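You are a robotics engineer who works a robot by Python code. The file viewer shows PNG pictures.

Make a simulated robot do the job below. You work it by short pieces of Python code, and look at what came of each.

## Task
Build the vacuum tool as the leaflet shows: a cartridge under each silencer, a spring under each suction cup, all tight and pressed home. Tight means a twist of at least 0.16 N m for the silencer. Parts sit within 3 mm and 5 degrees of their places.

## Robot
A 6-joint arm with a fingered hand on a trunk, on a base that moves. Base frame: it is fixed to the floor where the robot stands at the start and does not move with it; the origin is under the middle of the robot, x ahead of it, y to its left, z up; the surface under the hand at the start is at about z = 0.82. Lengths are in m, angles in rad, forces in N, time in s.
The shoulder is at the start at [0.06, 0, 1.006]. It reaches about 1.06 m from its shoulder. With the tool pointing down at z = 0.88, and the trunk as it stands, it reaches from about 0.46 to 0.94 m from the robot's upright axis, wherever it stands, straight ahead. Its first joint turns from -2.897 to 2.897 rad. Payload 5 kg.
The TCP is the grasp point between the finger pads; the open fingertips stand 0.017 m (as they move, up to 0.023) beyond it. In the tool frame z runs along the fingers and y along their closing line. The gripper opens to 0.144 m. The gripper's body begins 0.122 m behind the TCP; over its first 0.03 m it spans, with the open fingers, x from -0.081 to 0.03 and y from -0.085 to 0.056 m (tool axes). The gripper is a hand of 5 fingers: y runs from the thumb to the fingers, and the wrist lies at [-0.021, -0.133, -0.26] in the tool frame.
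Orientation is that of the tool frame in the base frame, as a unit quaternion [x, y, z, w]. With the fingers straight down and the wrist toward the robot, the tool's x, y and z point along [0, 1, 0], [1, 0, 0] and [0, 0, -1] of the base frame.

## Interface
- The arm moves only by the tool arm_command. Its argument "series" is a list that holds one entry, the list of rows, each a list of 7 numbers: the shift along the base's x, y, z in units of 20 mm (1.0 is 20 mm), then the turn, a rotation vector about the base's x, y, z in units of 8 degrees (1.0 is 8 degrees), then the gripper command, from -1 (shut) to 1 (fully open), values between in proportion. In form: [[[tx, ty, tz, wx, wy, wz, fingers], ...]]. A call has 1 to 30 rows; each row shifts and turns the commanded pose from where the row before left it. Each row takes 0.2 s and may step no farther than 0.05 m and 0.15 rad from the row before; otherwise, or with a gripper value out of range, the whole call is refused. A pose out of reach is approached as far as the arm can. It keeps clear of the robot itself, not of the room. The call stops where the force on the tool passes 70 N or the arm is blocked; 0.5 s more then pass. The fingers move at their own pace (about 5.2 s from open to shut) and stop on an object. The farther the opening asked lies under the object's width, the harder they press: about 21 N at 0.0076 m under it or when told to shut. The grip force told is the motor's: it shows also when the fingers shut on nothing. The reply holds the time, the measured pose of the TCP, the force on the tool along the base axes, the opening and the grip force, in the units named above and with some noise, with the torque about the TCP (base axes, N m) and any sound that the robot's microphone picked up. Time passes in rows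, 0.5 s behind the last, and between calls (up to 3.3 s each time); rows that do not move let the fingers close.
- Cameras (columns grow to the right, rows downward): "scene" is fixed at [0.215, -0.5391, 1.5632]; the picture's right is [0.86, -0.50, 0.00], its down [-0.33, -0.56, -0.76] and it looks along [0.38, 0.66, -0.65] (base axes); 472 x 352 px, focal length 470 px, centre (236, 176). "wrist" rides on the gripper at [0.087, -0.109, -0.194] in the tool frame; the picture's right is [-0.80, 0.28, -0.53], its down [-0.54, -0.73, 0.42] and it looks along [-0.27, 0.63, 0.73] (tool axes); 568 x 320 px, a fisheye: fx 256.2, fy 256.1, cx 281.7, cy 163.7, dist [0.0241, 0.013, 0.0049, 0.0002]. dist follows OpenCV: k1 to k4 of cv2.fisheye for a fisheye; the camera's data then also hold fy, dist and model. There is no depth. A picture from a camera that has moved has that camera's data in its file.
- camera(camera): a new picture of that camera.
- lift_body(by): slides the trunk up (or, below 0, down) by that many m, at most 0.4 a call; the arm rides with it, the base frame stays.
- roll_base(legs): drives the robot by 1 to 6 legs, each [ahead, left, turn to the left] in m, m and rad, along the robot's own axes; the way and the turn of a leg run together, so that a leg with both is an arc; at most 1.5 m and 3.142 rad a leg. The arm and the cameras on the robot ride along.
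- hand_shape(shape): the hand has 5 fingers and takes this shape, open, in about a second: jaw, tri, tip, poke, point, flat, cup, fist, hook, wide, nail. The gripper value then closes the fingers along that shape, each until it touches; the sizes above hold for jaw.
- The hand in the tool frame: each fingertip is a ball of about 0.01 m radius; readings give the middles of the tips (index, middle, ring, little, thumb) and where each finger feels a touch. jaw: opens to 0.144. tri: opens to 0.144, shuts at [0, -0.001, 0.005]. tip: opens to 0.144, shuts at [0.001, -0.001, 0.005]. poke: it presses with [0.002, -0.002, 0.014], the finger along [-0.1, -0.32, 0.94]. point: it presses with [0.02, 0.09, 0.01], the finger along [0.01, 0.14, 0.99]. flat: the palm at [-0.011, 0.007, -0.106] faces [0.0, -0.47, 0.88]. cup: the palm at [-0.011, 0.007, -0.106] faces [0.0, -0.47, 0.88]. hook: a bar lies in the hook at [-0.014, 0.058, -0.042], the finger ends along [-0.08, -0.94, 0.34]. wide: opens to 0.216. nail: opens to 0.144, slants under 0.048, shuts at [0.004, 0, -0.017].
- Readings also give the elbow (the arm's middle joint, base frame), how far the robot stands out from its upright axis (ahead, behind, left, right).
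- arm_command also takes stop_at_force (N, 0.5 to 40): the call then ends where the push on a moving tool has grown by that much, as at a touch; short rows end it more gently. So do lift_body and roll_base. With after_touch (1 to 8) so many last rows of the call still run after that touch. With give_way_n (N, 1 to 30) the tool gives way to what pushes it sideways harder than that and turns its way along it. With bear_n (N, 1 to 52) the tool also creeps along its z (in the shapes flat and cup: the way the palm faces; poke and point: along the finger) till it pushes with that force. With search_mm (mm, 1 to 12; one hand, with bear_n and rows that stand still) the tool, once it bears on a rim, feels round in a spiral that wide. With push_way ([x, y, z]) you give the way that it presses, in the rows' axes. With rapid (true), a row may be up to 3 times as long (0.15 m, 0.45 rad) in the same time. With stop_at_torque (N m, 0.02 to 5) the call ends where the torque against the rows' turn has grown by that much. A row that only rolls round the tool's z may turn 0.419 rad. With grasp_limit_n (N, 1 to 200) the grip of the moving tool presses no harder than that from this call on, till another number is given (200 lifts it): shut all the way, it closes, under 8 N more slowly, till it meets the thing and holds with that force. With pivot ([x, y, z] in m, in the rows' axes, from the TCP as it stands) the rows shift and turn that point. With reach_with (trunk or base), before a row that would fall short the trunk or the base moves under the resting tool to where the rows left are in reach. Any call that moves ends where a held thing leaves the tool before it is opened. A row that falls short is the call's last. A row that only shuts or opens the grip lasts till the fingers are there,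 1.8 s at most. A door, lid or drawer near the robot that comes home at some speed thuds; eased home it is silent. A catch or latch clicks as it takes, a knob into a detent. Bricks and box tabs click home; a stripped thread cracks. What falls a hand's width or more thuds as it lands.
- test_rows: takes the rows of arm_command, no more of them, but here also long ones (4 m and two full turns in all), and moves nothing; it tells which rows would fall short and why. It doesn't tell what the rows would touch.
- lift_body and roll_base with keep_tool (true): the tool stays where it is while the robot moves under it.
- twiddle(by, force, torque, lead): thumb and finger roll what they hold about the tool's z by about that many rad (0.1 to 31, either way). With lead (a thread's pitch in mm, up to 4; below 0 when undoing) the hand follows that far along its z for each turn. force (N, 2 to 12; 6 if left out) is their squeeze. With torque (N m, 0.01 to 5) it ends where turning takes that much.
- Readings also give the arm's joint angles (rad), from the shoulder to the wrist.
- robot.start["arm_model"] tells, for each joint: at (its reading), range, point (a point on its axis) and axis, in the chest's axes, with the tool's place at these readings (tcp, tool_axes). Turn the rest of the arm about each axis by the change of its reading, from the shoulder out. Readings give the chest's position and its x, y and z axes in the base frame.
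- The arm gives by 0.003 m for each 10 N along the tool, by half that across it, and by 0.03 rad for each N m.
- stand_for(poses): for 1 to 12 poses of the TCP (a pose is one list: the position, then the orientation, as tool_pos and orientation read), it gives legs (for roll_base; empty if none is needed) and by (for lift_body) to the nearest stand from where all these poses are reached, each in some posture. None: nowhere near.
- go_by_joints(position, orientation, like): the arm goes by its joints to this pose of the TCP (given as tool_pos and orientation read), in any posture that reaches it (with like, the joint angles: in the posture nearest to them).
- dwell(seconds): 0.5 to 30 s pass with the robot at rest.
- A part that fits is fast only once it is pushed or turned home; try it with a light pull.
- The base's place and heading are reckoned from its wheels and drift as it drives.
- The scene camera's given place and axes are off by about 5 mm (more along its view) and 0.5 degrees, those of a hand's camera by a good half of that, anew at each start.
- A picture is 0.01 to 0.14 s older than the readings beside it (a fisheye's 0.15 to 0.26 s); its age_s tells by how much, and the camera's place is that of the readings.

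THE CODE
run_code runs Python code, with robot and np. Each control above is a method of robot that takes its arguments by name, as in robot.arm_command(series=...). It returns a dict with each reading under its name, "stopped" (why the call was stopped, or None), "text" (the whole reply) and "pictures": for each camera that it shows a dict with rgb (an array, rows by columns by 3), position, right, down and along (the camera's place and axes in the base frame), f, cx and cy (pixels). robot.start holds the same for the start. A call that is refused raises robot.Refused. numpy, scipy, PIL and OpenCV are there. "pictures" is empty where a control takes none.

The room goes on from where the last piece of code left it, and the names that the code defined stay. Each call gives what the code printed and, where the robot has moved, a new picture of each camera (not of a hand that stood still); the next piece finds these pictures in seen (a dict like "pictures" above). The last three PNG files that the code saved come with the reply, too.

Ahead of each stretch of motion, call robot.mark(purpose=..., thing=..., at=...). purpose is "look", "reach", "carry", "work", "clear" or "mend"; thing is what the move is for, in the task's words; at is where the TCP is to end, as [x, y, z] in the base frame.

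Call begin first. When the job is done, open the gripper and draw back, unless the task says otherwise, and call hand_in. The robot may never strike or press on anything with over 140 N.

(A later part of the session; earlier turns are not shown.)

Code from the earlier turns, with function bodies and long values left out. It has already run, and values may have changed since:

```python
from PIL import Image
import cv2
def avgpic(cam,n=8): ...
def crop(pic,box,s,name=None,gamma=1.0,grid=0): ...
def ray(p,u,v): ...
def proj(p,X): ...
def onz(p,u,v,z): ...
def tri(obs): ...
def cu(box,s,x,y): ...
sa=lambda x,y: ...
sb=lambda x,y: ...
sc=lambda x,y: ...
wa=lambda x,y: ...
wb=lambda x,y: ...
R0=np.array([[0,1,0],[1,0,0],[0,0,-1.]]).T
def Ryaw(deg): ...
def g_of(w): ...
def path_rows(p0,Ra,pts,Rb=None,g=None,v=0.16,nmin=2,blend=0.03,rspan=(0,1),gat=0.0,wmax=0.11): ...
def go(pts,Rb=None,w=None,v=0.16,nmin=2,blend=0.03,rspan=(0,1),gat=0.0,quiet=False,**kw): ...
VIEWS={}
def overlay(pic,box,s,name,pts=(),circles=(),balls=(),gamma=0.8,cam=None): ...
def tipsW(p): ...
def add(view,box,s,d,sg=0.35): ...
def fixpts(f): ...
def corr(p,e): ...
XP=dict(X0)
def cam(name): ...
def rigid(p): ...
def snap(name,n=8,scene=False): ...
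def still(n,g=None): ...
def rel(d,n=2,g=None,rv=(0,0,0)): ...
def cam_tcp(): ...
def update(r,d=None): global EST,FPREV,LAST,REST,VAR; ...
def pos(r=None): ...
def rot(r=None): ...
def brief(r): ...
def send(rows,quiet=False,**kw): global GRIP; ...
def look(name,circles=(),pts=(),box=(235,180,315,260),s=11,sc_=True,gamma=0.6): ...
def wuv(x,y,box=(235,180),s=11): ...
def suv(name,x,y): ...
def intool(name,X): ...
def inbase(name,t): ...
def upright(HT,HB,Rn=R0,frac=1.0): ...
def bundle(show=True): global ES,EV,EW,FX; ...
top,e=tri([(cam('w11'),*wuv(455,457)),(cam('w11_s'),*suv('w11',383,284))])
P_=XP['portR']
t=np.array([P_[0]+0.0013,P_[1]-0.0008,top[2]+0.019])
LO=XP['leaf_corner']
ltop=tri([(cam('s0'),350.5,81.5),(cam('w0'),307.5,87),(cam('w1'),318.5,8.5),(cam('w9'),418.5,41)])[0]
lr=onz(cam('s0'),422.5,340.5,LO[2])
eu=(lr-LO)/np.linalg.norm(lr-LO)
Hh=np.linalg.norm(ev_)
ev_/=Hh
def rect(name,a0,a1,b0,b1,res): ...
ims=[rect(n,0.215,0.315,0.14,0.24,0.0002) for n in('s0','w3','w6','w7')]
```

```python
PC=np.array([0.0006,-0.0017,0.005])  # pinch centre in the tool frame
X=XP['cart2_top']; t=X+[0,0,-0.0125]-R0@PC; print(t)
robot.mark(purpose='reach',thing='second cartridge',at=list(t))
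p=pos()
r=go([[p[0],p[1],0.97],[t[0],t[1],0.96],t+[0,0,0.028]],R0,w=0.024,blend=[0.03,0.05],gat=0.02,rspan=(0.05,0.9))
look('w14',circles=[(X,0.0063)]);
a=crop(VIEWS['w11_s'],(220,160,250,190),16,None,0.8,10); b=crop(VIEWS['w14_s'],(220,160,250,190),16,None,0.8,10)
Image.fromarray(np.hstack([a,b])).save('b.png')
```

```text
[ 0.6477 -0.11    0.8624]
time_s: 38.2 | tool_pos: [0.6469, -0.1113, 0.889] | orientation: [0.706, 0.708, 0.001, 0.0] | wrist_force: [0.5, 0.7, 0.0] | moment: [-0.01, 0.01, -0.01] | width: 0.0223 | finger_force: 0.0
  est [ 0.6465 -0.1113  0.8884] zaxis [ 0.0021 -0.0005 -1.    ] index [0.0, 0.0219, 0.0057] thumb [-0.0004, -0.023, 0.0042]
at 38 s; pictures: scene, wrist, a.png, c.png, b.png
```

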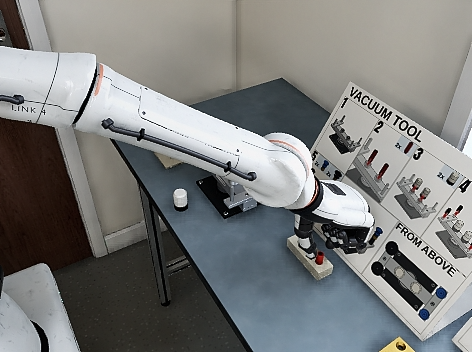

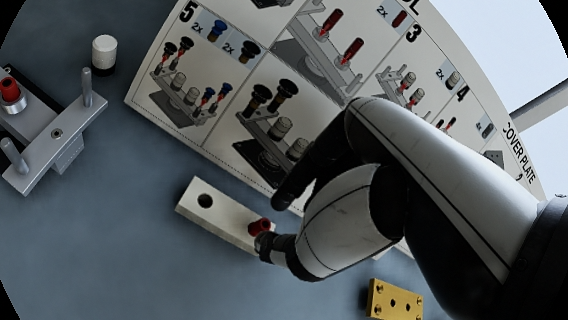

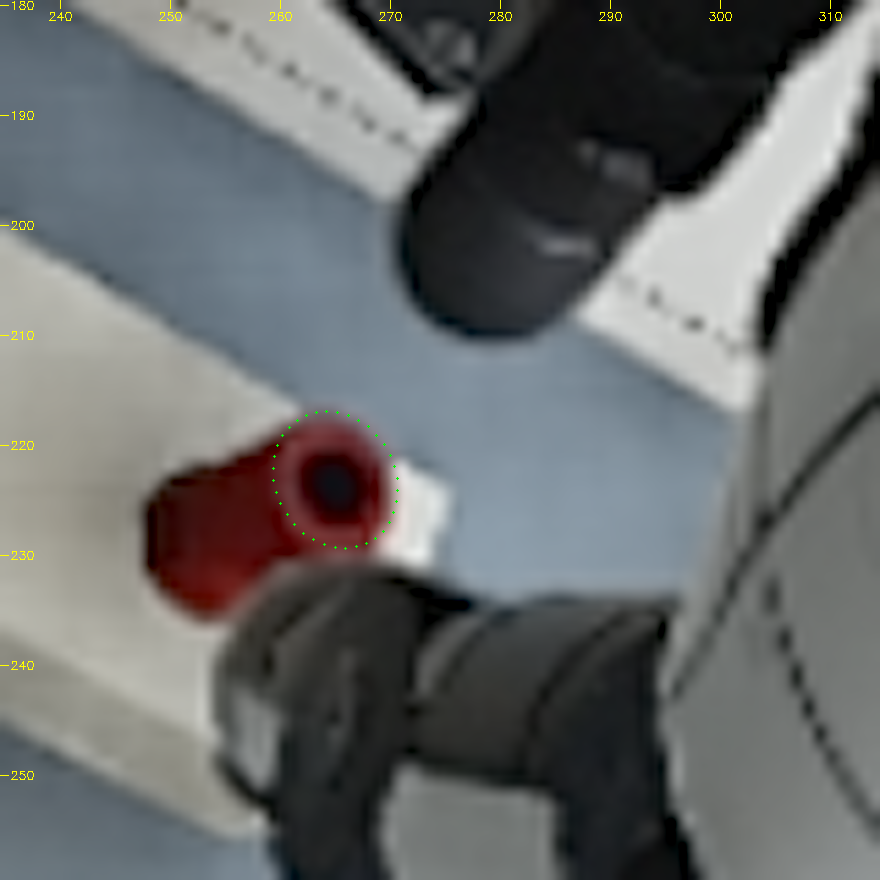

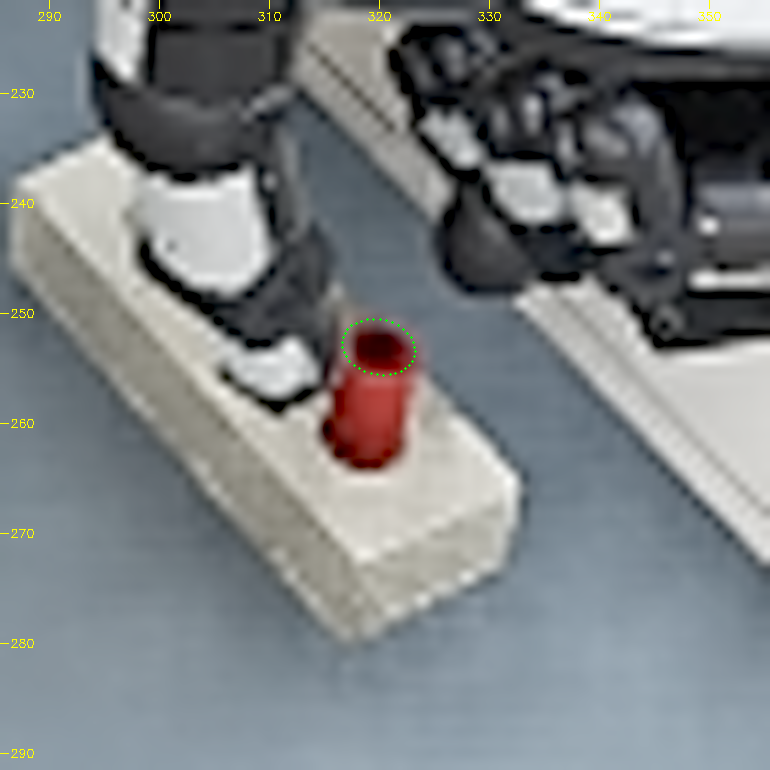

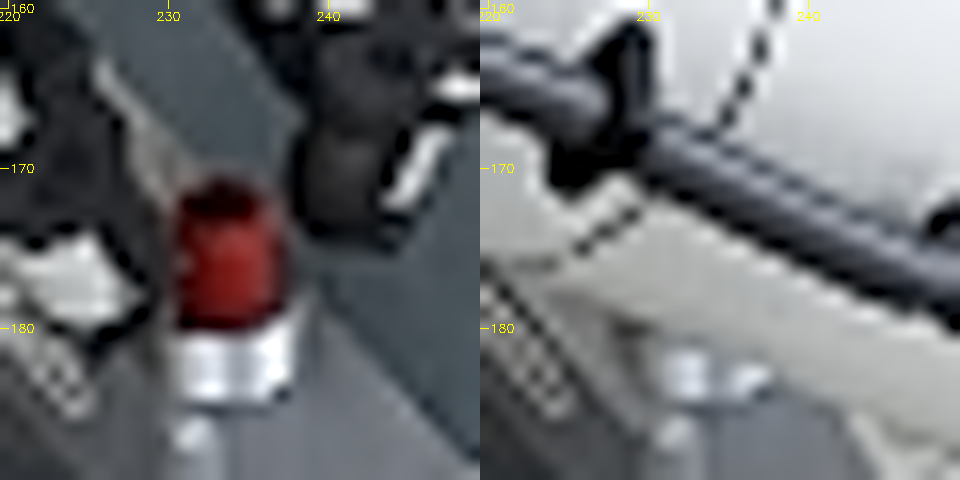

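```python
X=onz(cam('w14'),*wuv(335,484),0.8698); print(X)
t=X+[0,0,-0.0128]-rot()@PC
r=go(t,None,v=0.06)
if np.abs(pos()-t).max()<0.0012:
    r=send(still(2,-1),grasp_limit_n=15)
    robot.mark(purpose='carry',thing='second cartridge',at=[0.6025,0.2043,0.906])
    r=send(rel([0,0,0.030],6),stop_at_force=4)
look('w15');
```

```text
[ 0.6456 -0.1095  0.8698]
time_s: 39.5 | tool_pos: [0.6466, -0.1089, 0.8634] | orientation: [0.705, 0.709, 0.0, -0.001] | wrist_force: [0.3, -0.3, 0.4] | moment: [-0.03, 0.03, 0.01] | width: 0.0228 | finger_force: 0.2
  est [ 0.6471 -0.11    0.8627] zaxis [-0.0016  0.0004 -1.    ] index [0.0, 0.0219, 0.0057] thumb [-0.0004, -0.023, 0.0042]
time_s: 41.2 | tool_pos: [0.6469, -0.1088, 0.8636] | orientation: [0.706, 0.708, 0.0, -0.001] | wrist_force: [1.1, 0.8, 1.1] | mean force: [0.25, 0.26, -0.07] | moment: [0.01, -0.03, 0.02] | width: 0.0084 | finger_force: 15.3 | touch: [[-0.0002, 0.0061, 0.0063], -, -, -, [-0.0018, -0.0084, 0.0041]]
  est [ 0.6472 -0.11    0.863 ] zaxis [-0.0008  0.0004 -1.    ] index [0.002, 0.0116, 0.0061] thumb [-0.0011, -0.0159, 0.0045]
time_s: 42.7 | tool_pos: [0.6487, -0.1086, 0.8919] | orientation: [0.706, 0.708, 0.0, 0.0] | wrist_force: [0.0, 0.2, -1.1] | moment: [-0.03, 0.02, -0.01] | width: 0.0085 | finger_force: 15.0 | touch: [[0.0001, 0.0062, 0.0045], -, -, -, [-0.002, -0.0087, 0.0046]]
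  est [ 0.6483 -0.1093  0.8919] zaxis [-0.     -0.0012 -1.    ] index [0.002, 0.0116, 0.0061] thumb [-0.0011, -0.0159, 0.0045]
at 43 s; pictures: scene, wrist, a.png, c.png
```

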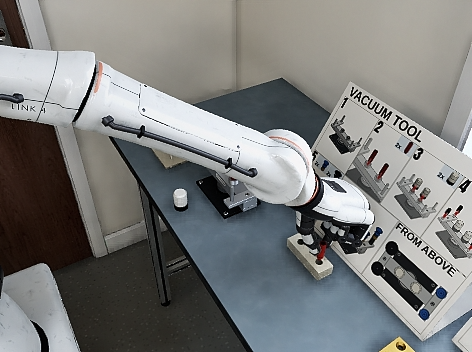

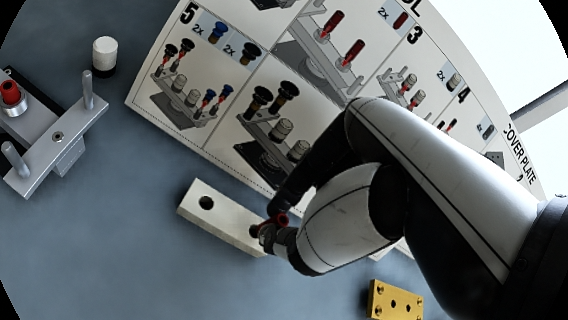

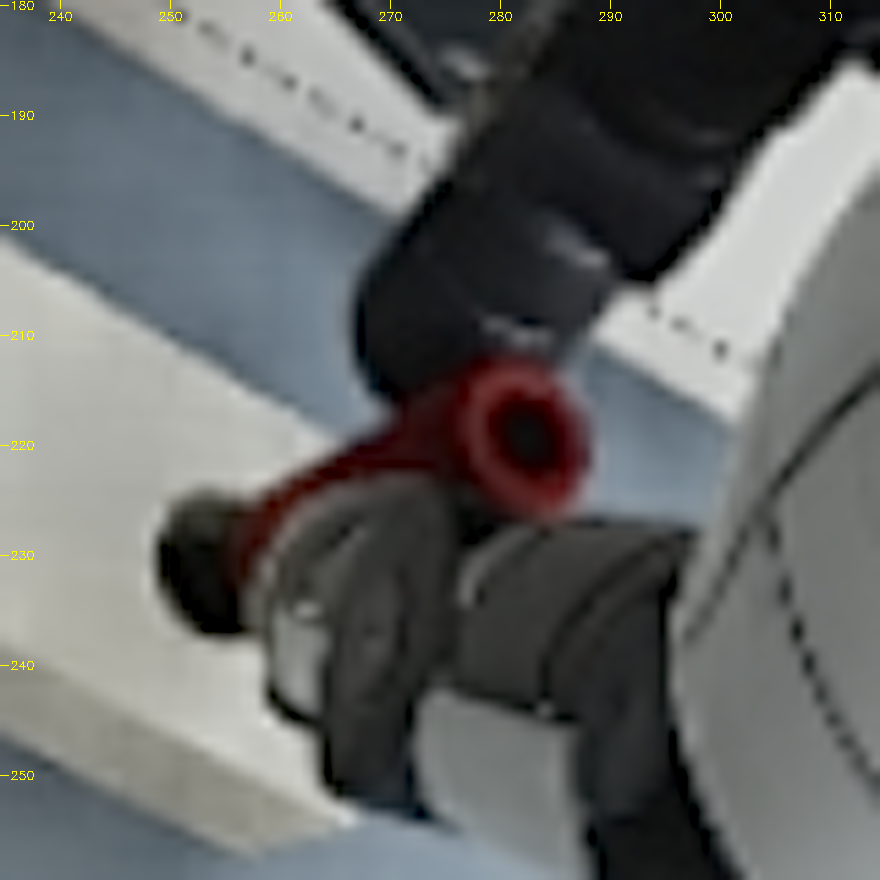

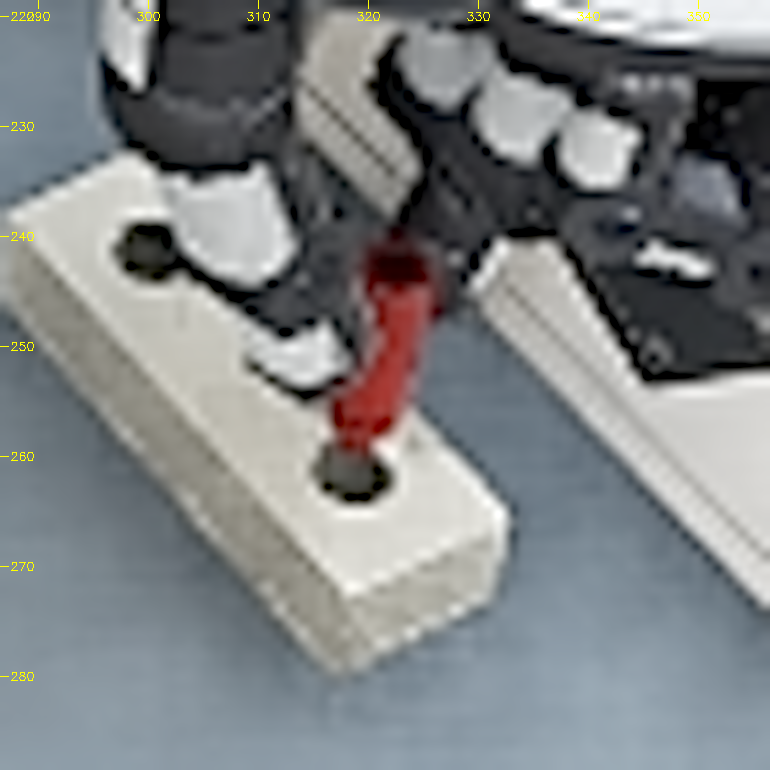

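```python
n='w15'
top,e=tri([(cam(n),*wuv(527,435)),(cam(n+'_s'),*suv(n,397,269))]); print(top,e,intool(n,top))
bot,e=tri([(cam(n),*wuv(282,555)),(cam(n+'_s'),*suv(n,361,413))]); print(bot,e,intool(n,bot))
HT=intool(n,top); HB=intool(n,bot); ax=(HB-HT)/np.linalg.norm(HB-HT); print(ax); HB=HT+0.0395*ax
Rt=upright(HT,HB,frac=0.8)
tgt=XP['portL']+[0,0,0.007]-Rt@HB; print(tgt)
p=pos()
r=go([[p[0]-0.01,p[1]+0.03,0.985],[tgt[0],tgt[1],0.985],tgt],Rt,blend=[0.06,0.03],v=0.13)
look('w16',circles=[(XP['portL'],0.007),(pos()+rot()@HB,0.006),(pos()+rot()@HT,0.0063)]);
```

```text
[ 0.6467 -0.111   0.9   ] [np.float64(0.1), np.float64(0.1)] [-0.0018 -0.0016 -0.0081]
[ 0.6448 -0.1098  0.8618] [np.float64(0.6), np.float64(0.6)] [-0.0004 -0.0035  0.0301]
[ 0.0343 -0.0499  0.9982]
[0.603  0.2058 0.9301]
time_s: 48.5 | tool_pos: [0.6019, 0.2069, 0.9312] | orientation: [0.708, 0.706, 0.007, 0.02] | wrist_force: [0.0, -0.1, 0.1] | moment: [0.03, -0.01, -0.01] | width: 0.0092 | finger_force: 14.7 | touch: [[0.0009, 0.0055, 0.0049], -, -, -, [-0.0022, -0.0082, 0.0039]]
  est [0.6025 0.2064 0.9306] zaxis [ 0.0394 -0.0205 -0.999 ] index [0.002, 0.0116, 0.0061] thumb [-0.0002, -0.0161, 0.0021]
at 49 s; pictures: scene, wrist, a.png, c.png
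```

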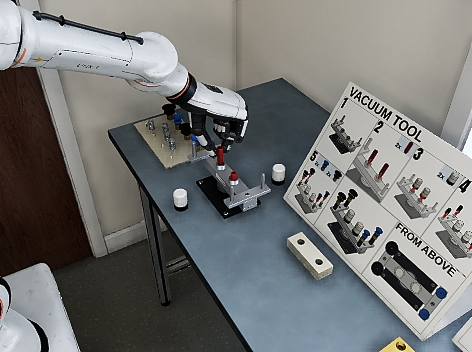

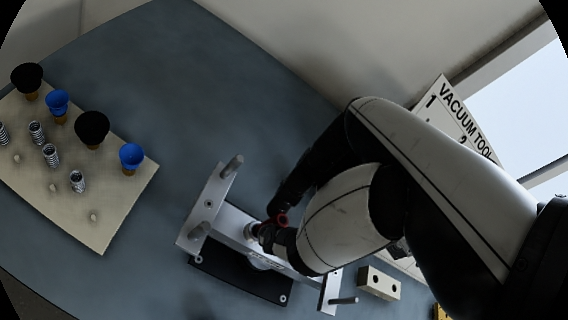

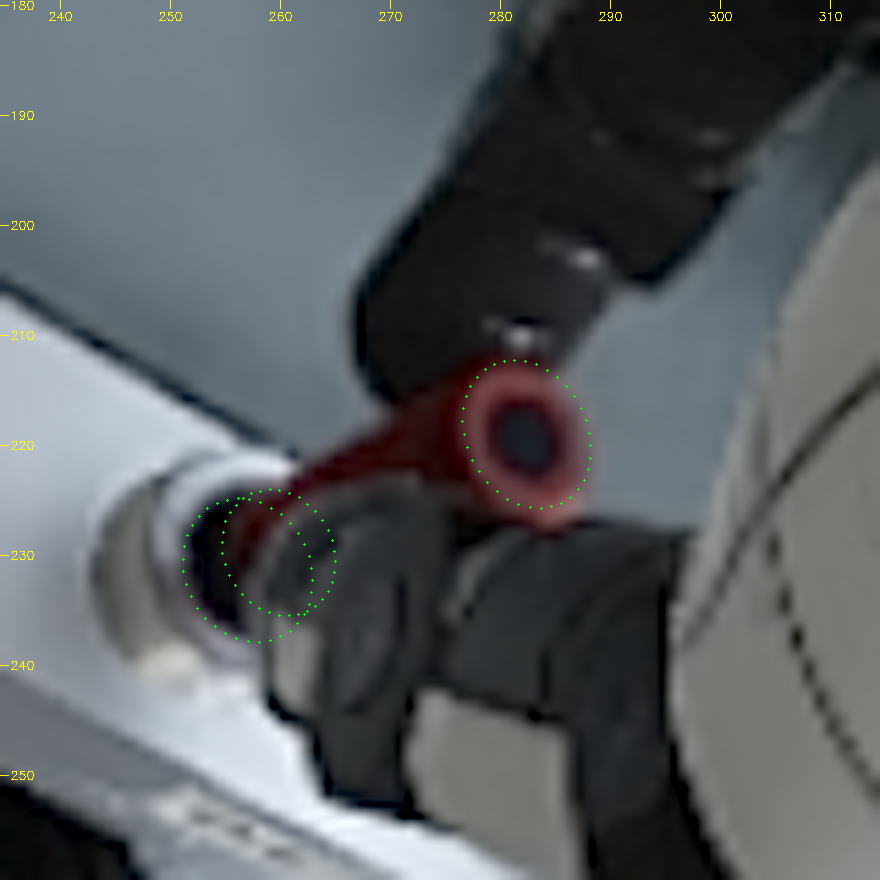

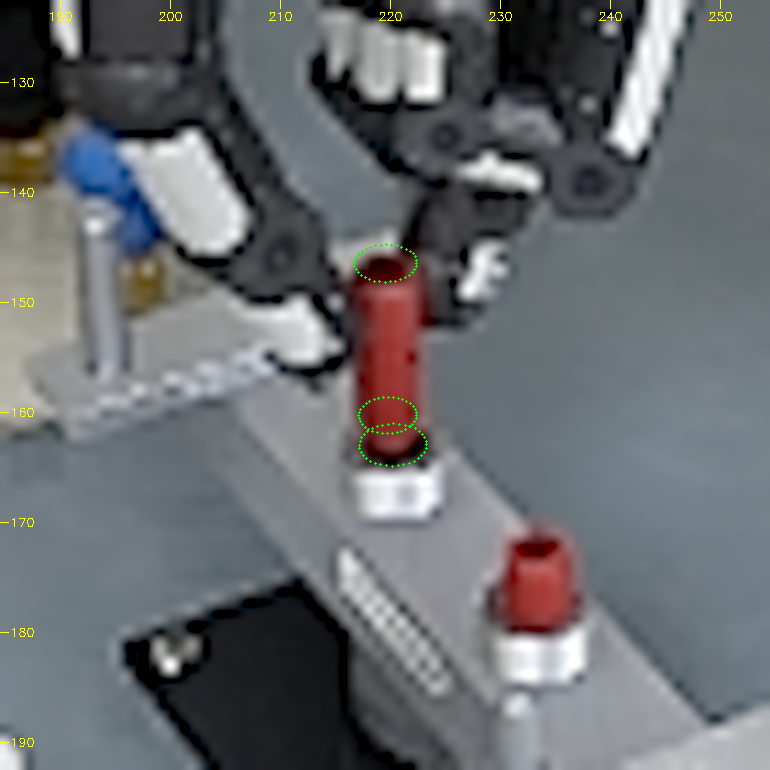

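```python
n='w16'
def tri2(n,w,s): return tri([(cam(n),*wuv(*w)),(cam(n+'_s'),*suv(n,*s))])
top,e1=tri2(n,(525,436),(385,268)); bot,e2=tri2(n,(282,555),(390,425)); prt,e3=tri2(n,(247,562),(393,444))
print(top,e1,bot,e2,prt,e3)
d=prt-bot; d[2]=-0.003; print(d)
assert np.abs(d[:2]).max()<0.003
r=send(rel(d,1)+rel([0,0,0.9062-pos()[2]+0.003],5),stop_at_force=4)
if not r['stopped']:
    r=send(still(1,g_of(0.019)))
look('w17');
```

```text
[0.6005 0.2047 0.9379] [np.float64(0.2), np.float64(0.2)] [0.6005 0.2044 0.8975] [np.float64(0.4), np.float64(0.4)] [0.6012 0.205  0.8916] [np.float64(0.2), np.float64(0.2)]
[ 0.0007  0.0006 -0.003 ]
time_s: 50.1 | tool_pos: [0.6033, 0.2052, 0.9064] | orientation: [0.708, 0.706, 0.006, 0.02] | wrist_force: [-0.1, -0.3, -0.6] | moment: [0.01, 0.01, -0.01] | width: 0.0092 | finger_force: 14.2 | touch: [[0.0002, 0.0048, 0.0054], -, -, -, [-0.0014, -0.0073, 0.0033]]
  est [0.603  0.2063 0.9062] zaxis [ 0.0368 -0.0201 -0.9991] index [0.002, 0.0116, 0.0061] thumb [-0.0002, -0.0161, 0.0021]
time_s: 51.4 | tool_pos: [0.6032, 0.205, 0.9064] | orientation: [0.708, 0.706, 0.006, 0.02] | wrist_force: [-0.7, -1.4, -0.1] | mean force: [0.44, 0.18, 0.06] | moment: [-0.01, 0.01, 0.01] | width: 0.0197 | finger_force: 0.0
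  est [0.6029 0.206  0.9062] zaxis [ 0.0368 -0.0205 -0.9991] index [0.0008, 0.0186, 0.0057] thumb [0.0002, -0.0212, 0.0037]
at 51 s; pictures: scene, wrist, a.png, c.png
```

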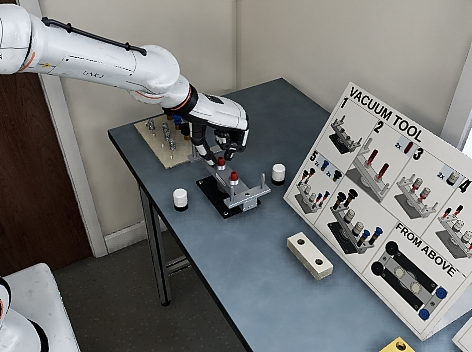

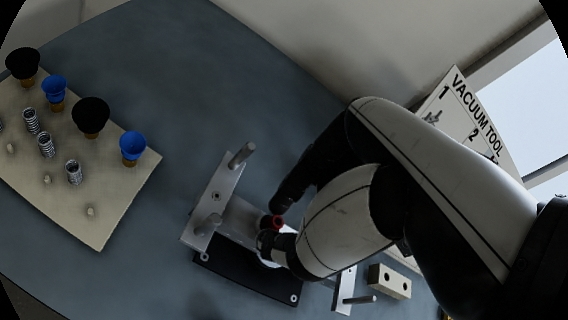

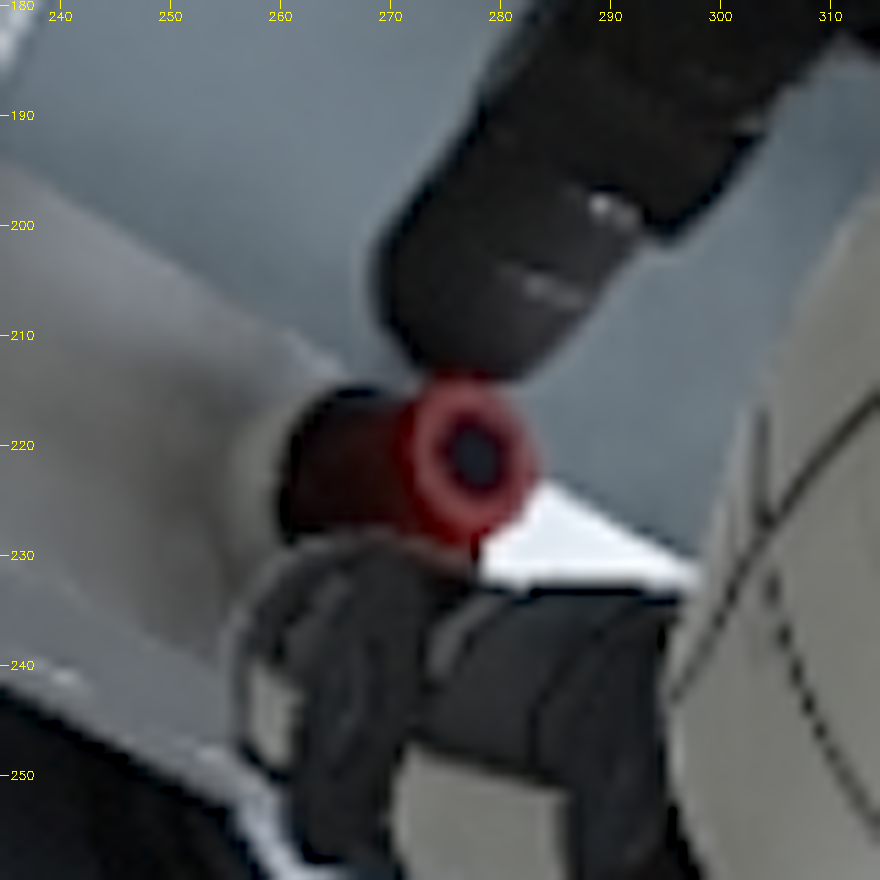

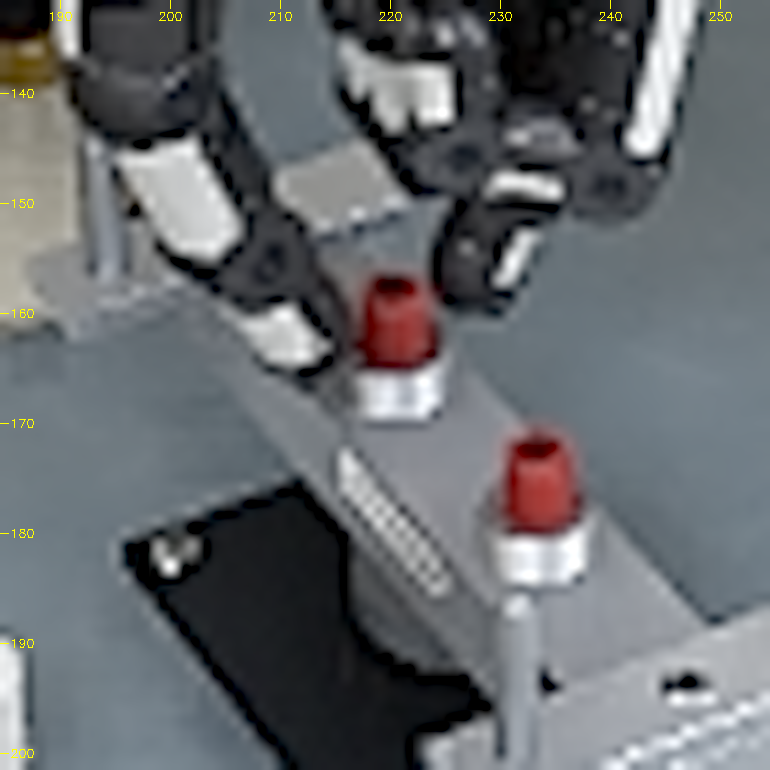

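```python
top,e=tri2('w17',(477,455),(394,288)); print('top',top,e)
P_=XP['portL']; t=np.array([P_[0]+0.0008,P_[1]-0.0015,top[2]+0.018])
robot.mark(purpose='work',thing='second cartridge',at=[t[0],t[1],0.919])
r=send(path_rows(pos(),rot(),[t],R0,None,v=0.06)+still(1,-1))
r=send(rel([0,0,-0.020],5),stop_at_force=15)
def on_toolx(n,uv,x):
    o,d=ray(cam(n+'_s'),*uv); p=VIEWS[n]; o=p['R'].T@(o-p['tcp']); d=p['R'].T@d
    return o+d*(x-o[0])/d[0]
rs=[]
for n,xy in (('w9',(637,187)),('w16',(590,181)),('w10',(640,200))):
    print(n,[on_toolx(n,suv(n,*xy),x) for x in(-0.06,-0.07,-0.08)])
crop(VIEWS['w11_s'],(185,90,295,200),9,'a.png',0.7,10)
crop(VIEWS['w1_s'],(215,85,325,195),9,'b.png',0.7,10)
crop(VIEWS['w17'],(0,40,170,260),5,'c.png',0.7,10);
```

```text
top [0.6014 0.2045 0.9068] [np.float64(0.0), np.float64(0.0)]
time_s: 53.7 | tool_pos: [0.6024, 0.2023, 0.9241] | orientation: [0.706, 0.708, -0.001, 0.003] | wrist_force: [0.5, -0.3, -0.1] | moment: [-0.03, -0.01, 0.0] | width: 0.0 | finger_force: 2.2
  est [0.6016 0.2028 0.9246] zaxis [ 0.0041 -0.0052 -1.    ] index [0.0016, 0.0066, 0.0066] thumb [-0.0004, -0.0075, 0.0034]
time_s: 55.2 | tool_pos: [0.6026, 0.204, 0.9193] | orientation: [0.704, 0.71, 0.001, 0.003] | wrist_force: [-0.8, -1.2, 4.9] | moment: [0.02, 0.01, 0.01] | width: 0.0 | finger_force: 15.5 | stopped in row 5: the force on the tool changed by as much as was asked; the commanded pose now lies on the row's line, as far along as the tool got
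  est [0.6026 0.2031 0.9202] zaxis [ 0.007 -0.004 -1.   ] index [0.0023, 0.0068, 0.0067] thumb [-0.0009, -0.0081, 0.0042]
w9 [array([-0.06  ,  0.0163, -0.0576]), array([-0.07  ,  0.01  , -0.0669]), array([-0.08  ,  0.0036, -0.0761])]
w16 [array([-0.06  ,  0.015 , -0.0574]), array([-0.07  ,  0.0096, -0.0656]), array([-0.08  ,  0.0042, -0.0739])]
w10 [array([-0.06  ,  0.0178, -0.0557]), array([-0.07  ,  0.0115, -0.0653]), array([-0.08  ,  0.0051, -0.0749])]
at 55 s; pictures: scene, wrist, a.png, b.png, c.png
```

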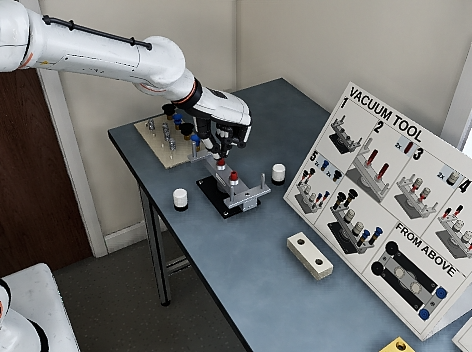

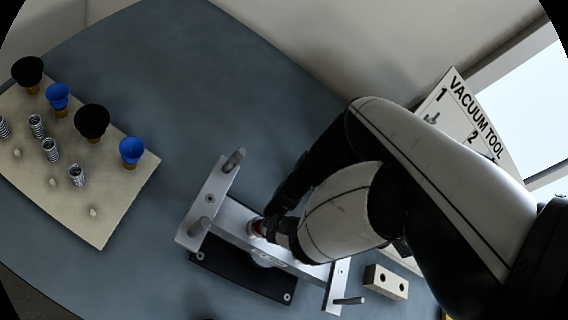

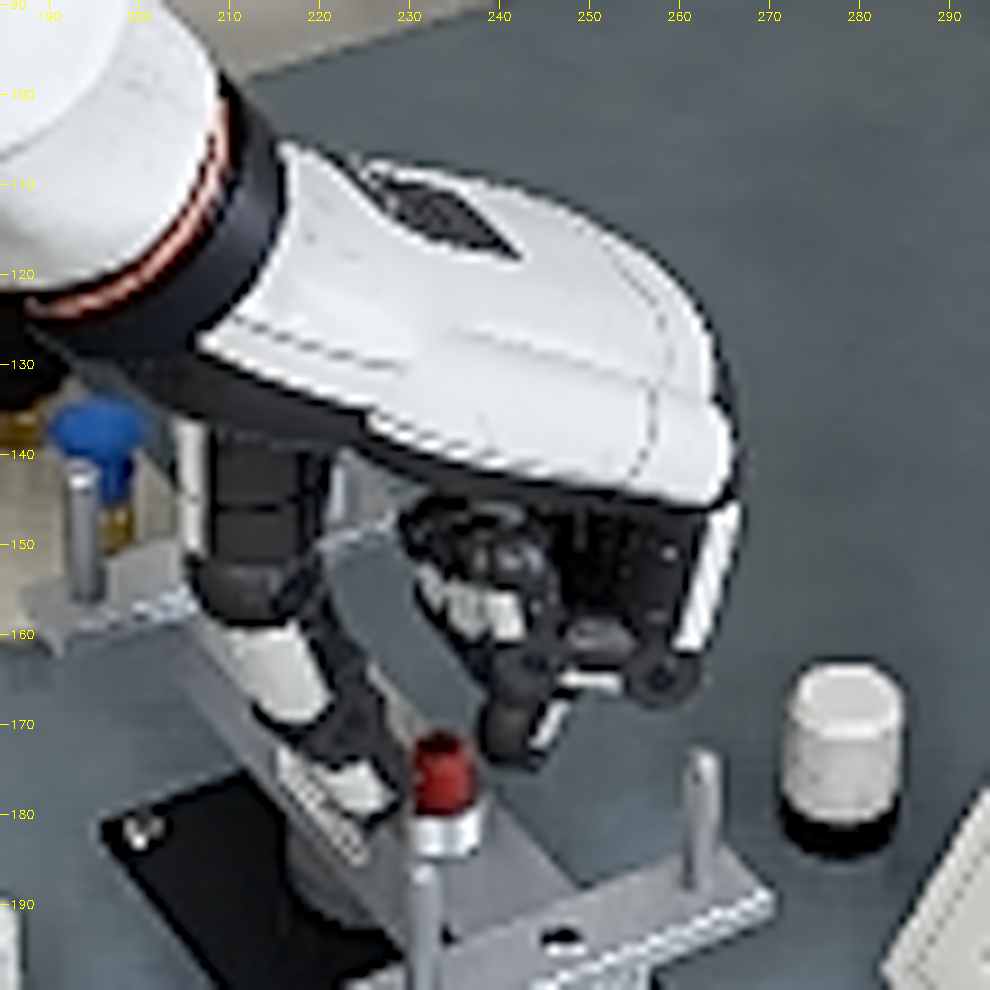

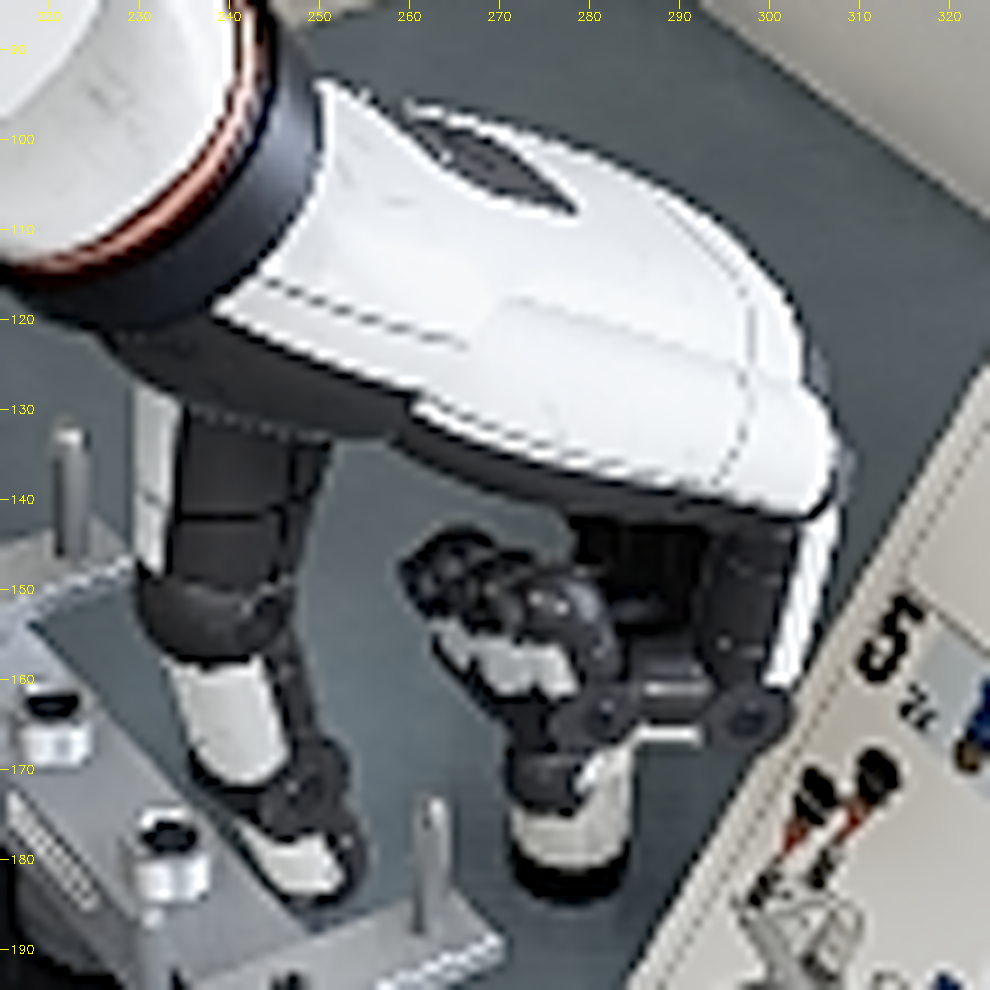

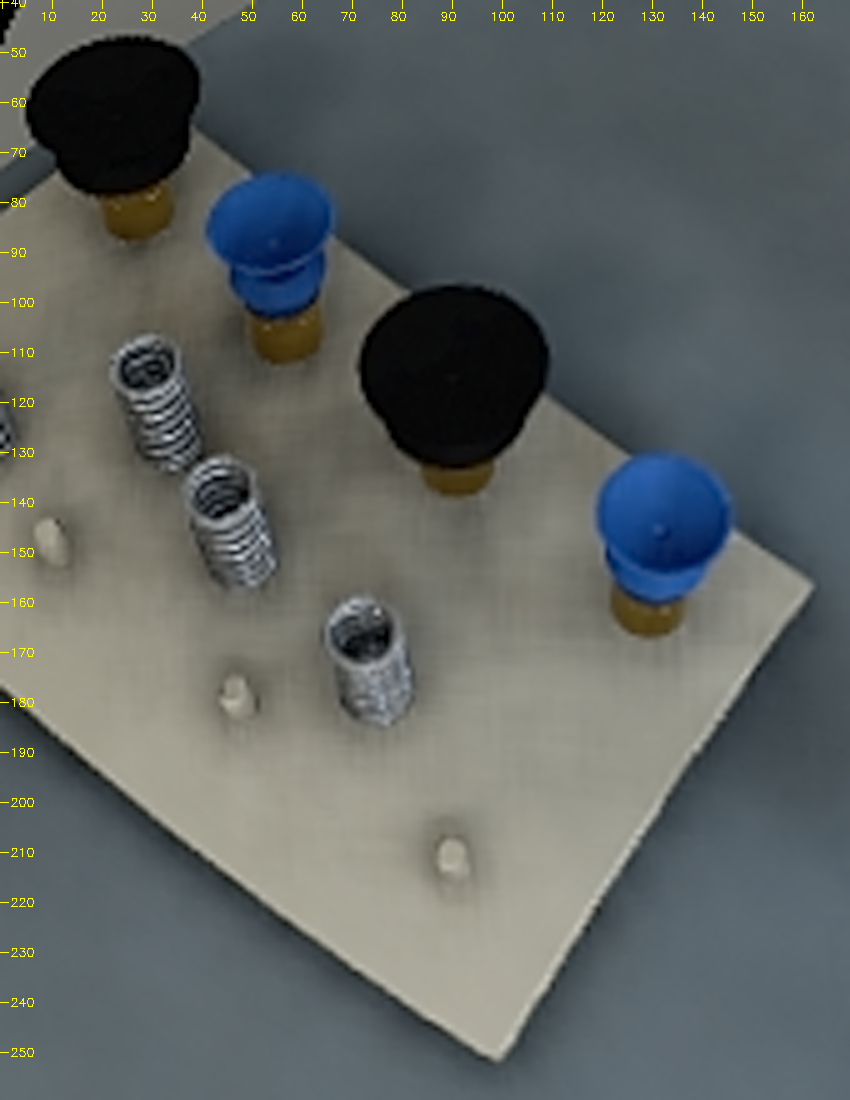

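```python
print(XP['silN_top'],XP['silF_top'])
X=XP['silN_top']; PCs=np.array([0.0004,-0.001,0.005]); t=X+[0,0,-0.014]-R0@PCs
robot.mark(purpose='reach',thing='first silencer',at=list(t))
p=pos()
r=go([[p[0],p[1],0.955],[t[0],t[1],0.95],t+[0,0,0.032]],R0,w=0.044,blend=[0.02,0.05],gat=0.02,rspan=(0.05,0.9),v=0.13)
look('w18',circles=[(X,0.012),(X-[0,0,0.003],0.014),(X-[0,0,0.041],0.0145)],box=(215,180,305,270),s=10);
```

```text
[0.4884 0.1892 0.8639] [0.7281 0.152  0.8639]
time_s: 58.1 | tool_pos: [0.4876, 0.1889, 0.8862] | orientation: [0.709, 0.706, -0.003, -0.002] | wrist_force: [0.4, -0.6, 0.2] | moment: [0.0, 0.0, 0.01] | width: 0.0437 | finger_force: 0.1
  est [0.4889 0.1887 0.8863] zaxis [-0.0055 -0.0017 -1.    ] index [0.0005, 0.0317, 0.0058] thumb [-0.0003, -0.034, 0.005]
at 58 s; pictures: scene, wrist, a.png, c.png
```

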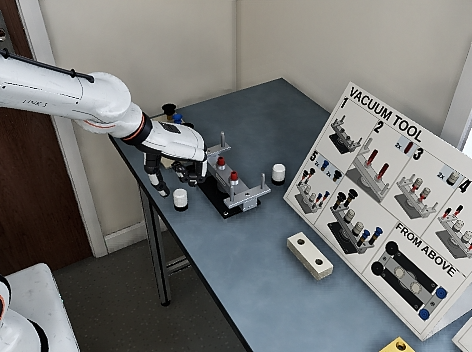

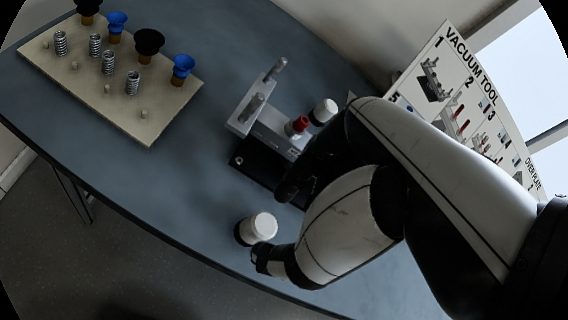

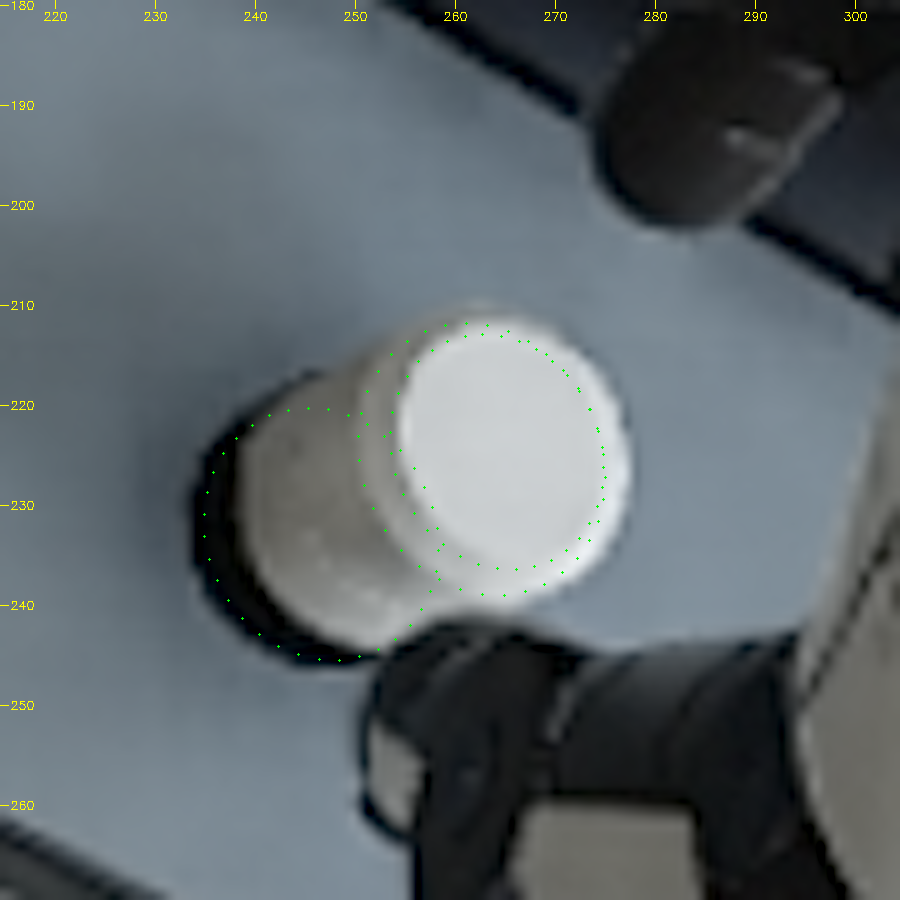

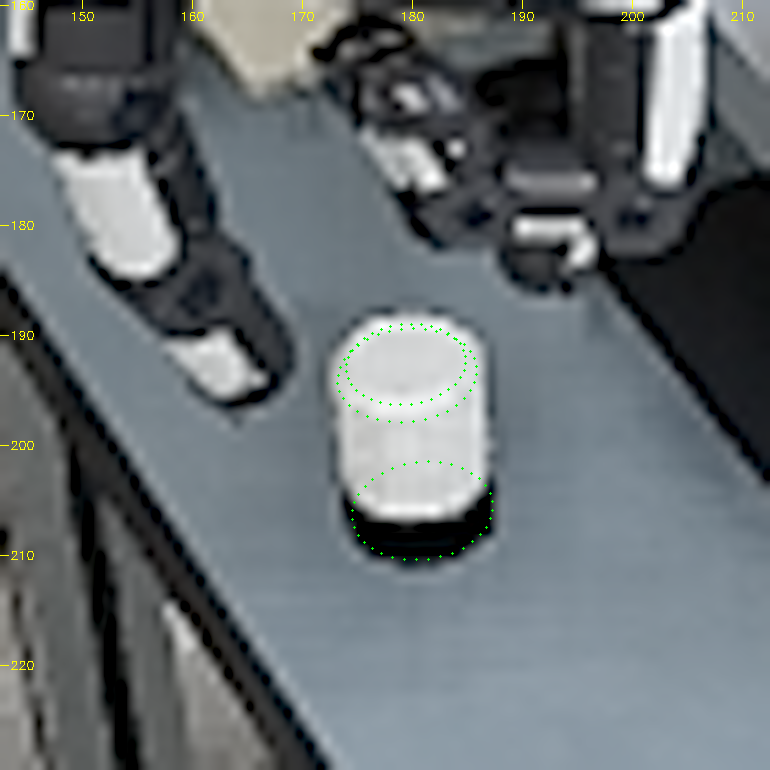

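```python
BX=(215,180,305,270)
def tri3(n,w,s): return tri([(cam(n),*cu(BX,10,*w)),(cam(n+'_s'),*suv(n,*s))])
X,e=tri3('w18',(503,443),(409,362)); print(X,e)
SX=X.copy()
t=X+[0,0,-0.014]-R0@PCs
r=go(t,R0,v=0.06)
if np.abs(pos()-t).max()<0.0013:
    r=send(still(2,-1),grasp_limit_n=15)
    print('in tool',rot().T@(SX-pos()))
    robot.mark(purpose='carry',thing='first silencer',at=[0.602,0.204,0.922])
    r=send(rel([0,0,0.004],1)+rel([0,0,0.021],3))
look('w19',box=BX,s=10);
```

```text
[0.4892 0.1892 0.8641] [np.float64(0.1), np.float64(0.1)]
time_s: 59.4 | tool_pos: [0.4897, 0.188, 0.8533] | orientation: [0.709, 0.706, -0.003, -0.002] | wrist_force: [-0.2, 0.2, 0.1] | moment: [0.0, -0.03, 0.0] | width: 0.0437 | finger_force: 0.0
  est [0.4896 0.1878 0.8528] zaxis [-0.0052 -0.0033 -1.    ] index [0.0005, 0.0317, 0.0058] thumb [-0.0003, -0.034, 0.005]
at 59 s; pictures: scene, wrist, a.png, c.png
```

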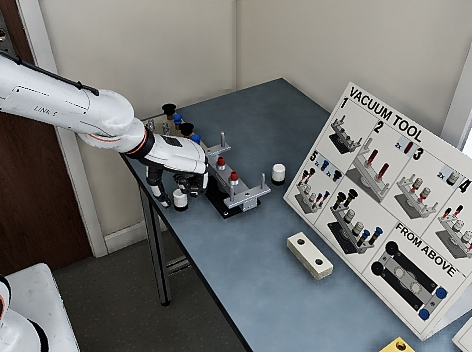

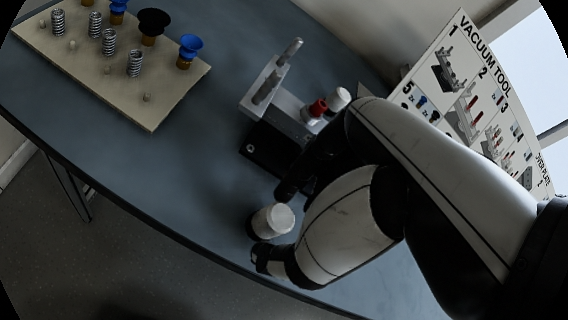

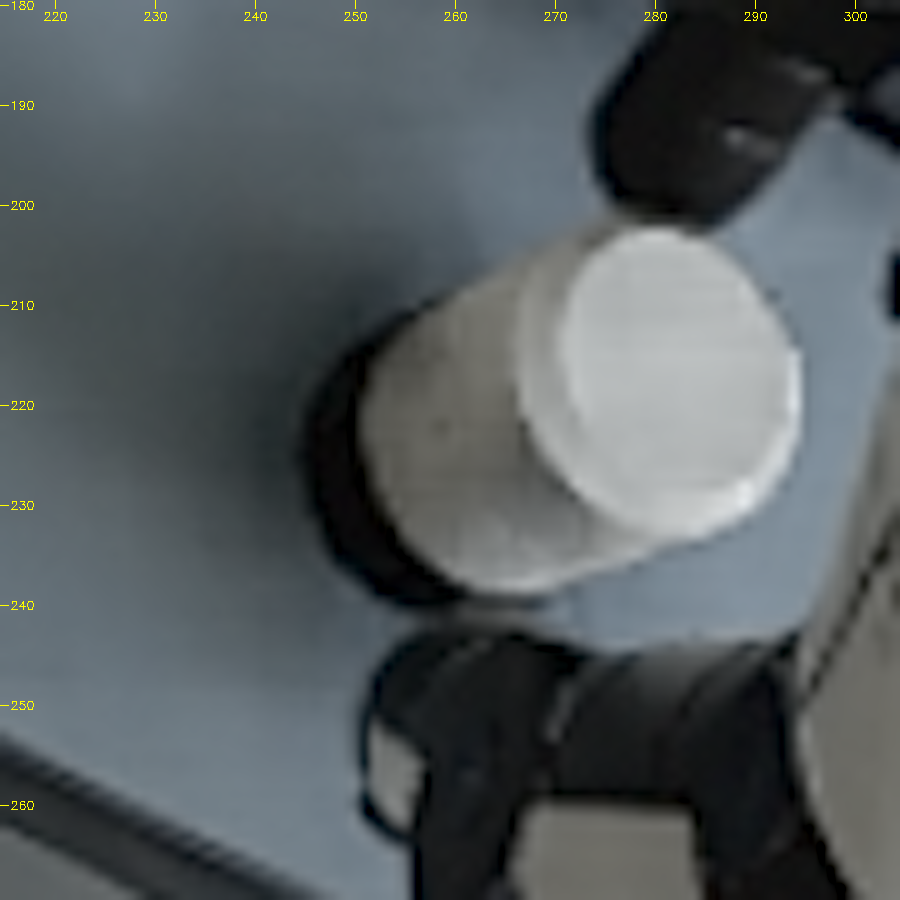

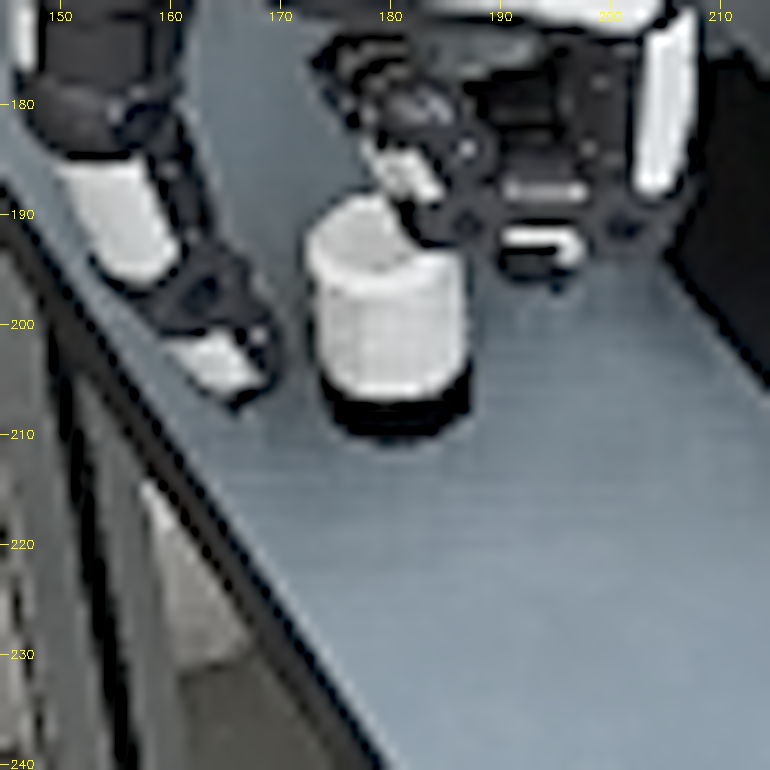

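```python
X=onz(cam('w19'),*cu(BX,10,675,352),0.864); print(X,intool('w19',X))
d=X-(pos()+rot()@PCs); d[2]=0.0; print(d)
r=send(rel(d,1,g_of(0.036))+still(2,-1),grasp_limit_n=15)
robot.mark(purpose='carry',thing='first silencer',at=[0.602,0.204,0.922])
r=send(rel([0,0,0.004],1)+rel([0,0,0.028],4))
look('w20',box=BX,s=10);
```

```text
[0.4898 0.1893 0.864 ] [ 0.0015  0.0001 -0.0112]
[0.0012 0.0011 0.    ]
time_s: 61.3 | tool_pos: [0.49, 0.1896, 0.8538] | orientation: [0.709, 0.706, -0.003, -0.002] | wrist_force: [0.5, 0.4, -0.6] | mean force: [-0.14, 0.06, 0.27] | moment: [0.04, 0.02, 0.0] | width: 0.0249 | finger_force: 14.6 | touch: [[0.0016, 0.0148, 0.0052], -, -, -, [-0.001, -0.0143, 0.0037]]
  est [0.4904 0.1891 0.8533] zaxis [-0.005  -0.0036 -1.    ] index [0.0015, 0.0217, 0.0059] thumb [0.0, -0.0231, 0.0041]
time_s: 63.3 | tool_pos: [0.4908, 0.1901, 0.885] | orientation: [0.709, 0.706, -0.004, -0.001] | wrist_force: [-0.6, 0.4, -0.9] | moment: [0.0, 0.02, 0.03] | width: 0.0242 | finger_force: 14.6 | touch: [[0.0019, 0.0147, 0.0051], -, -, -, [-0.0001, -0.0151, 0.0041]]
  est [0.491  0.1897 0.8853] zaxis [-0.0051 -0.0035 -1.    ] index [0.0015, 0.0217, 0.0059] thumb [0.0, -0.0231, 0.0041]
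at 63 s; pictures: scene, wrist, a.png, c.png
```

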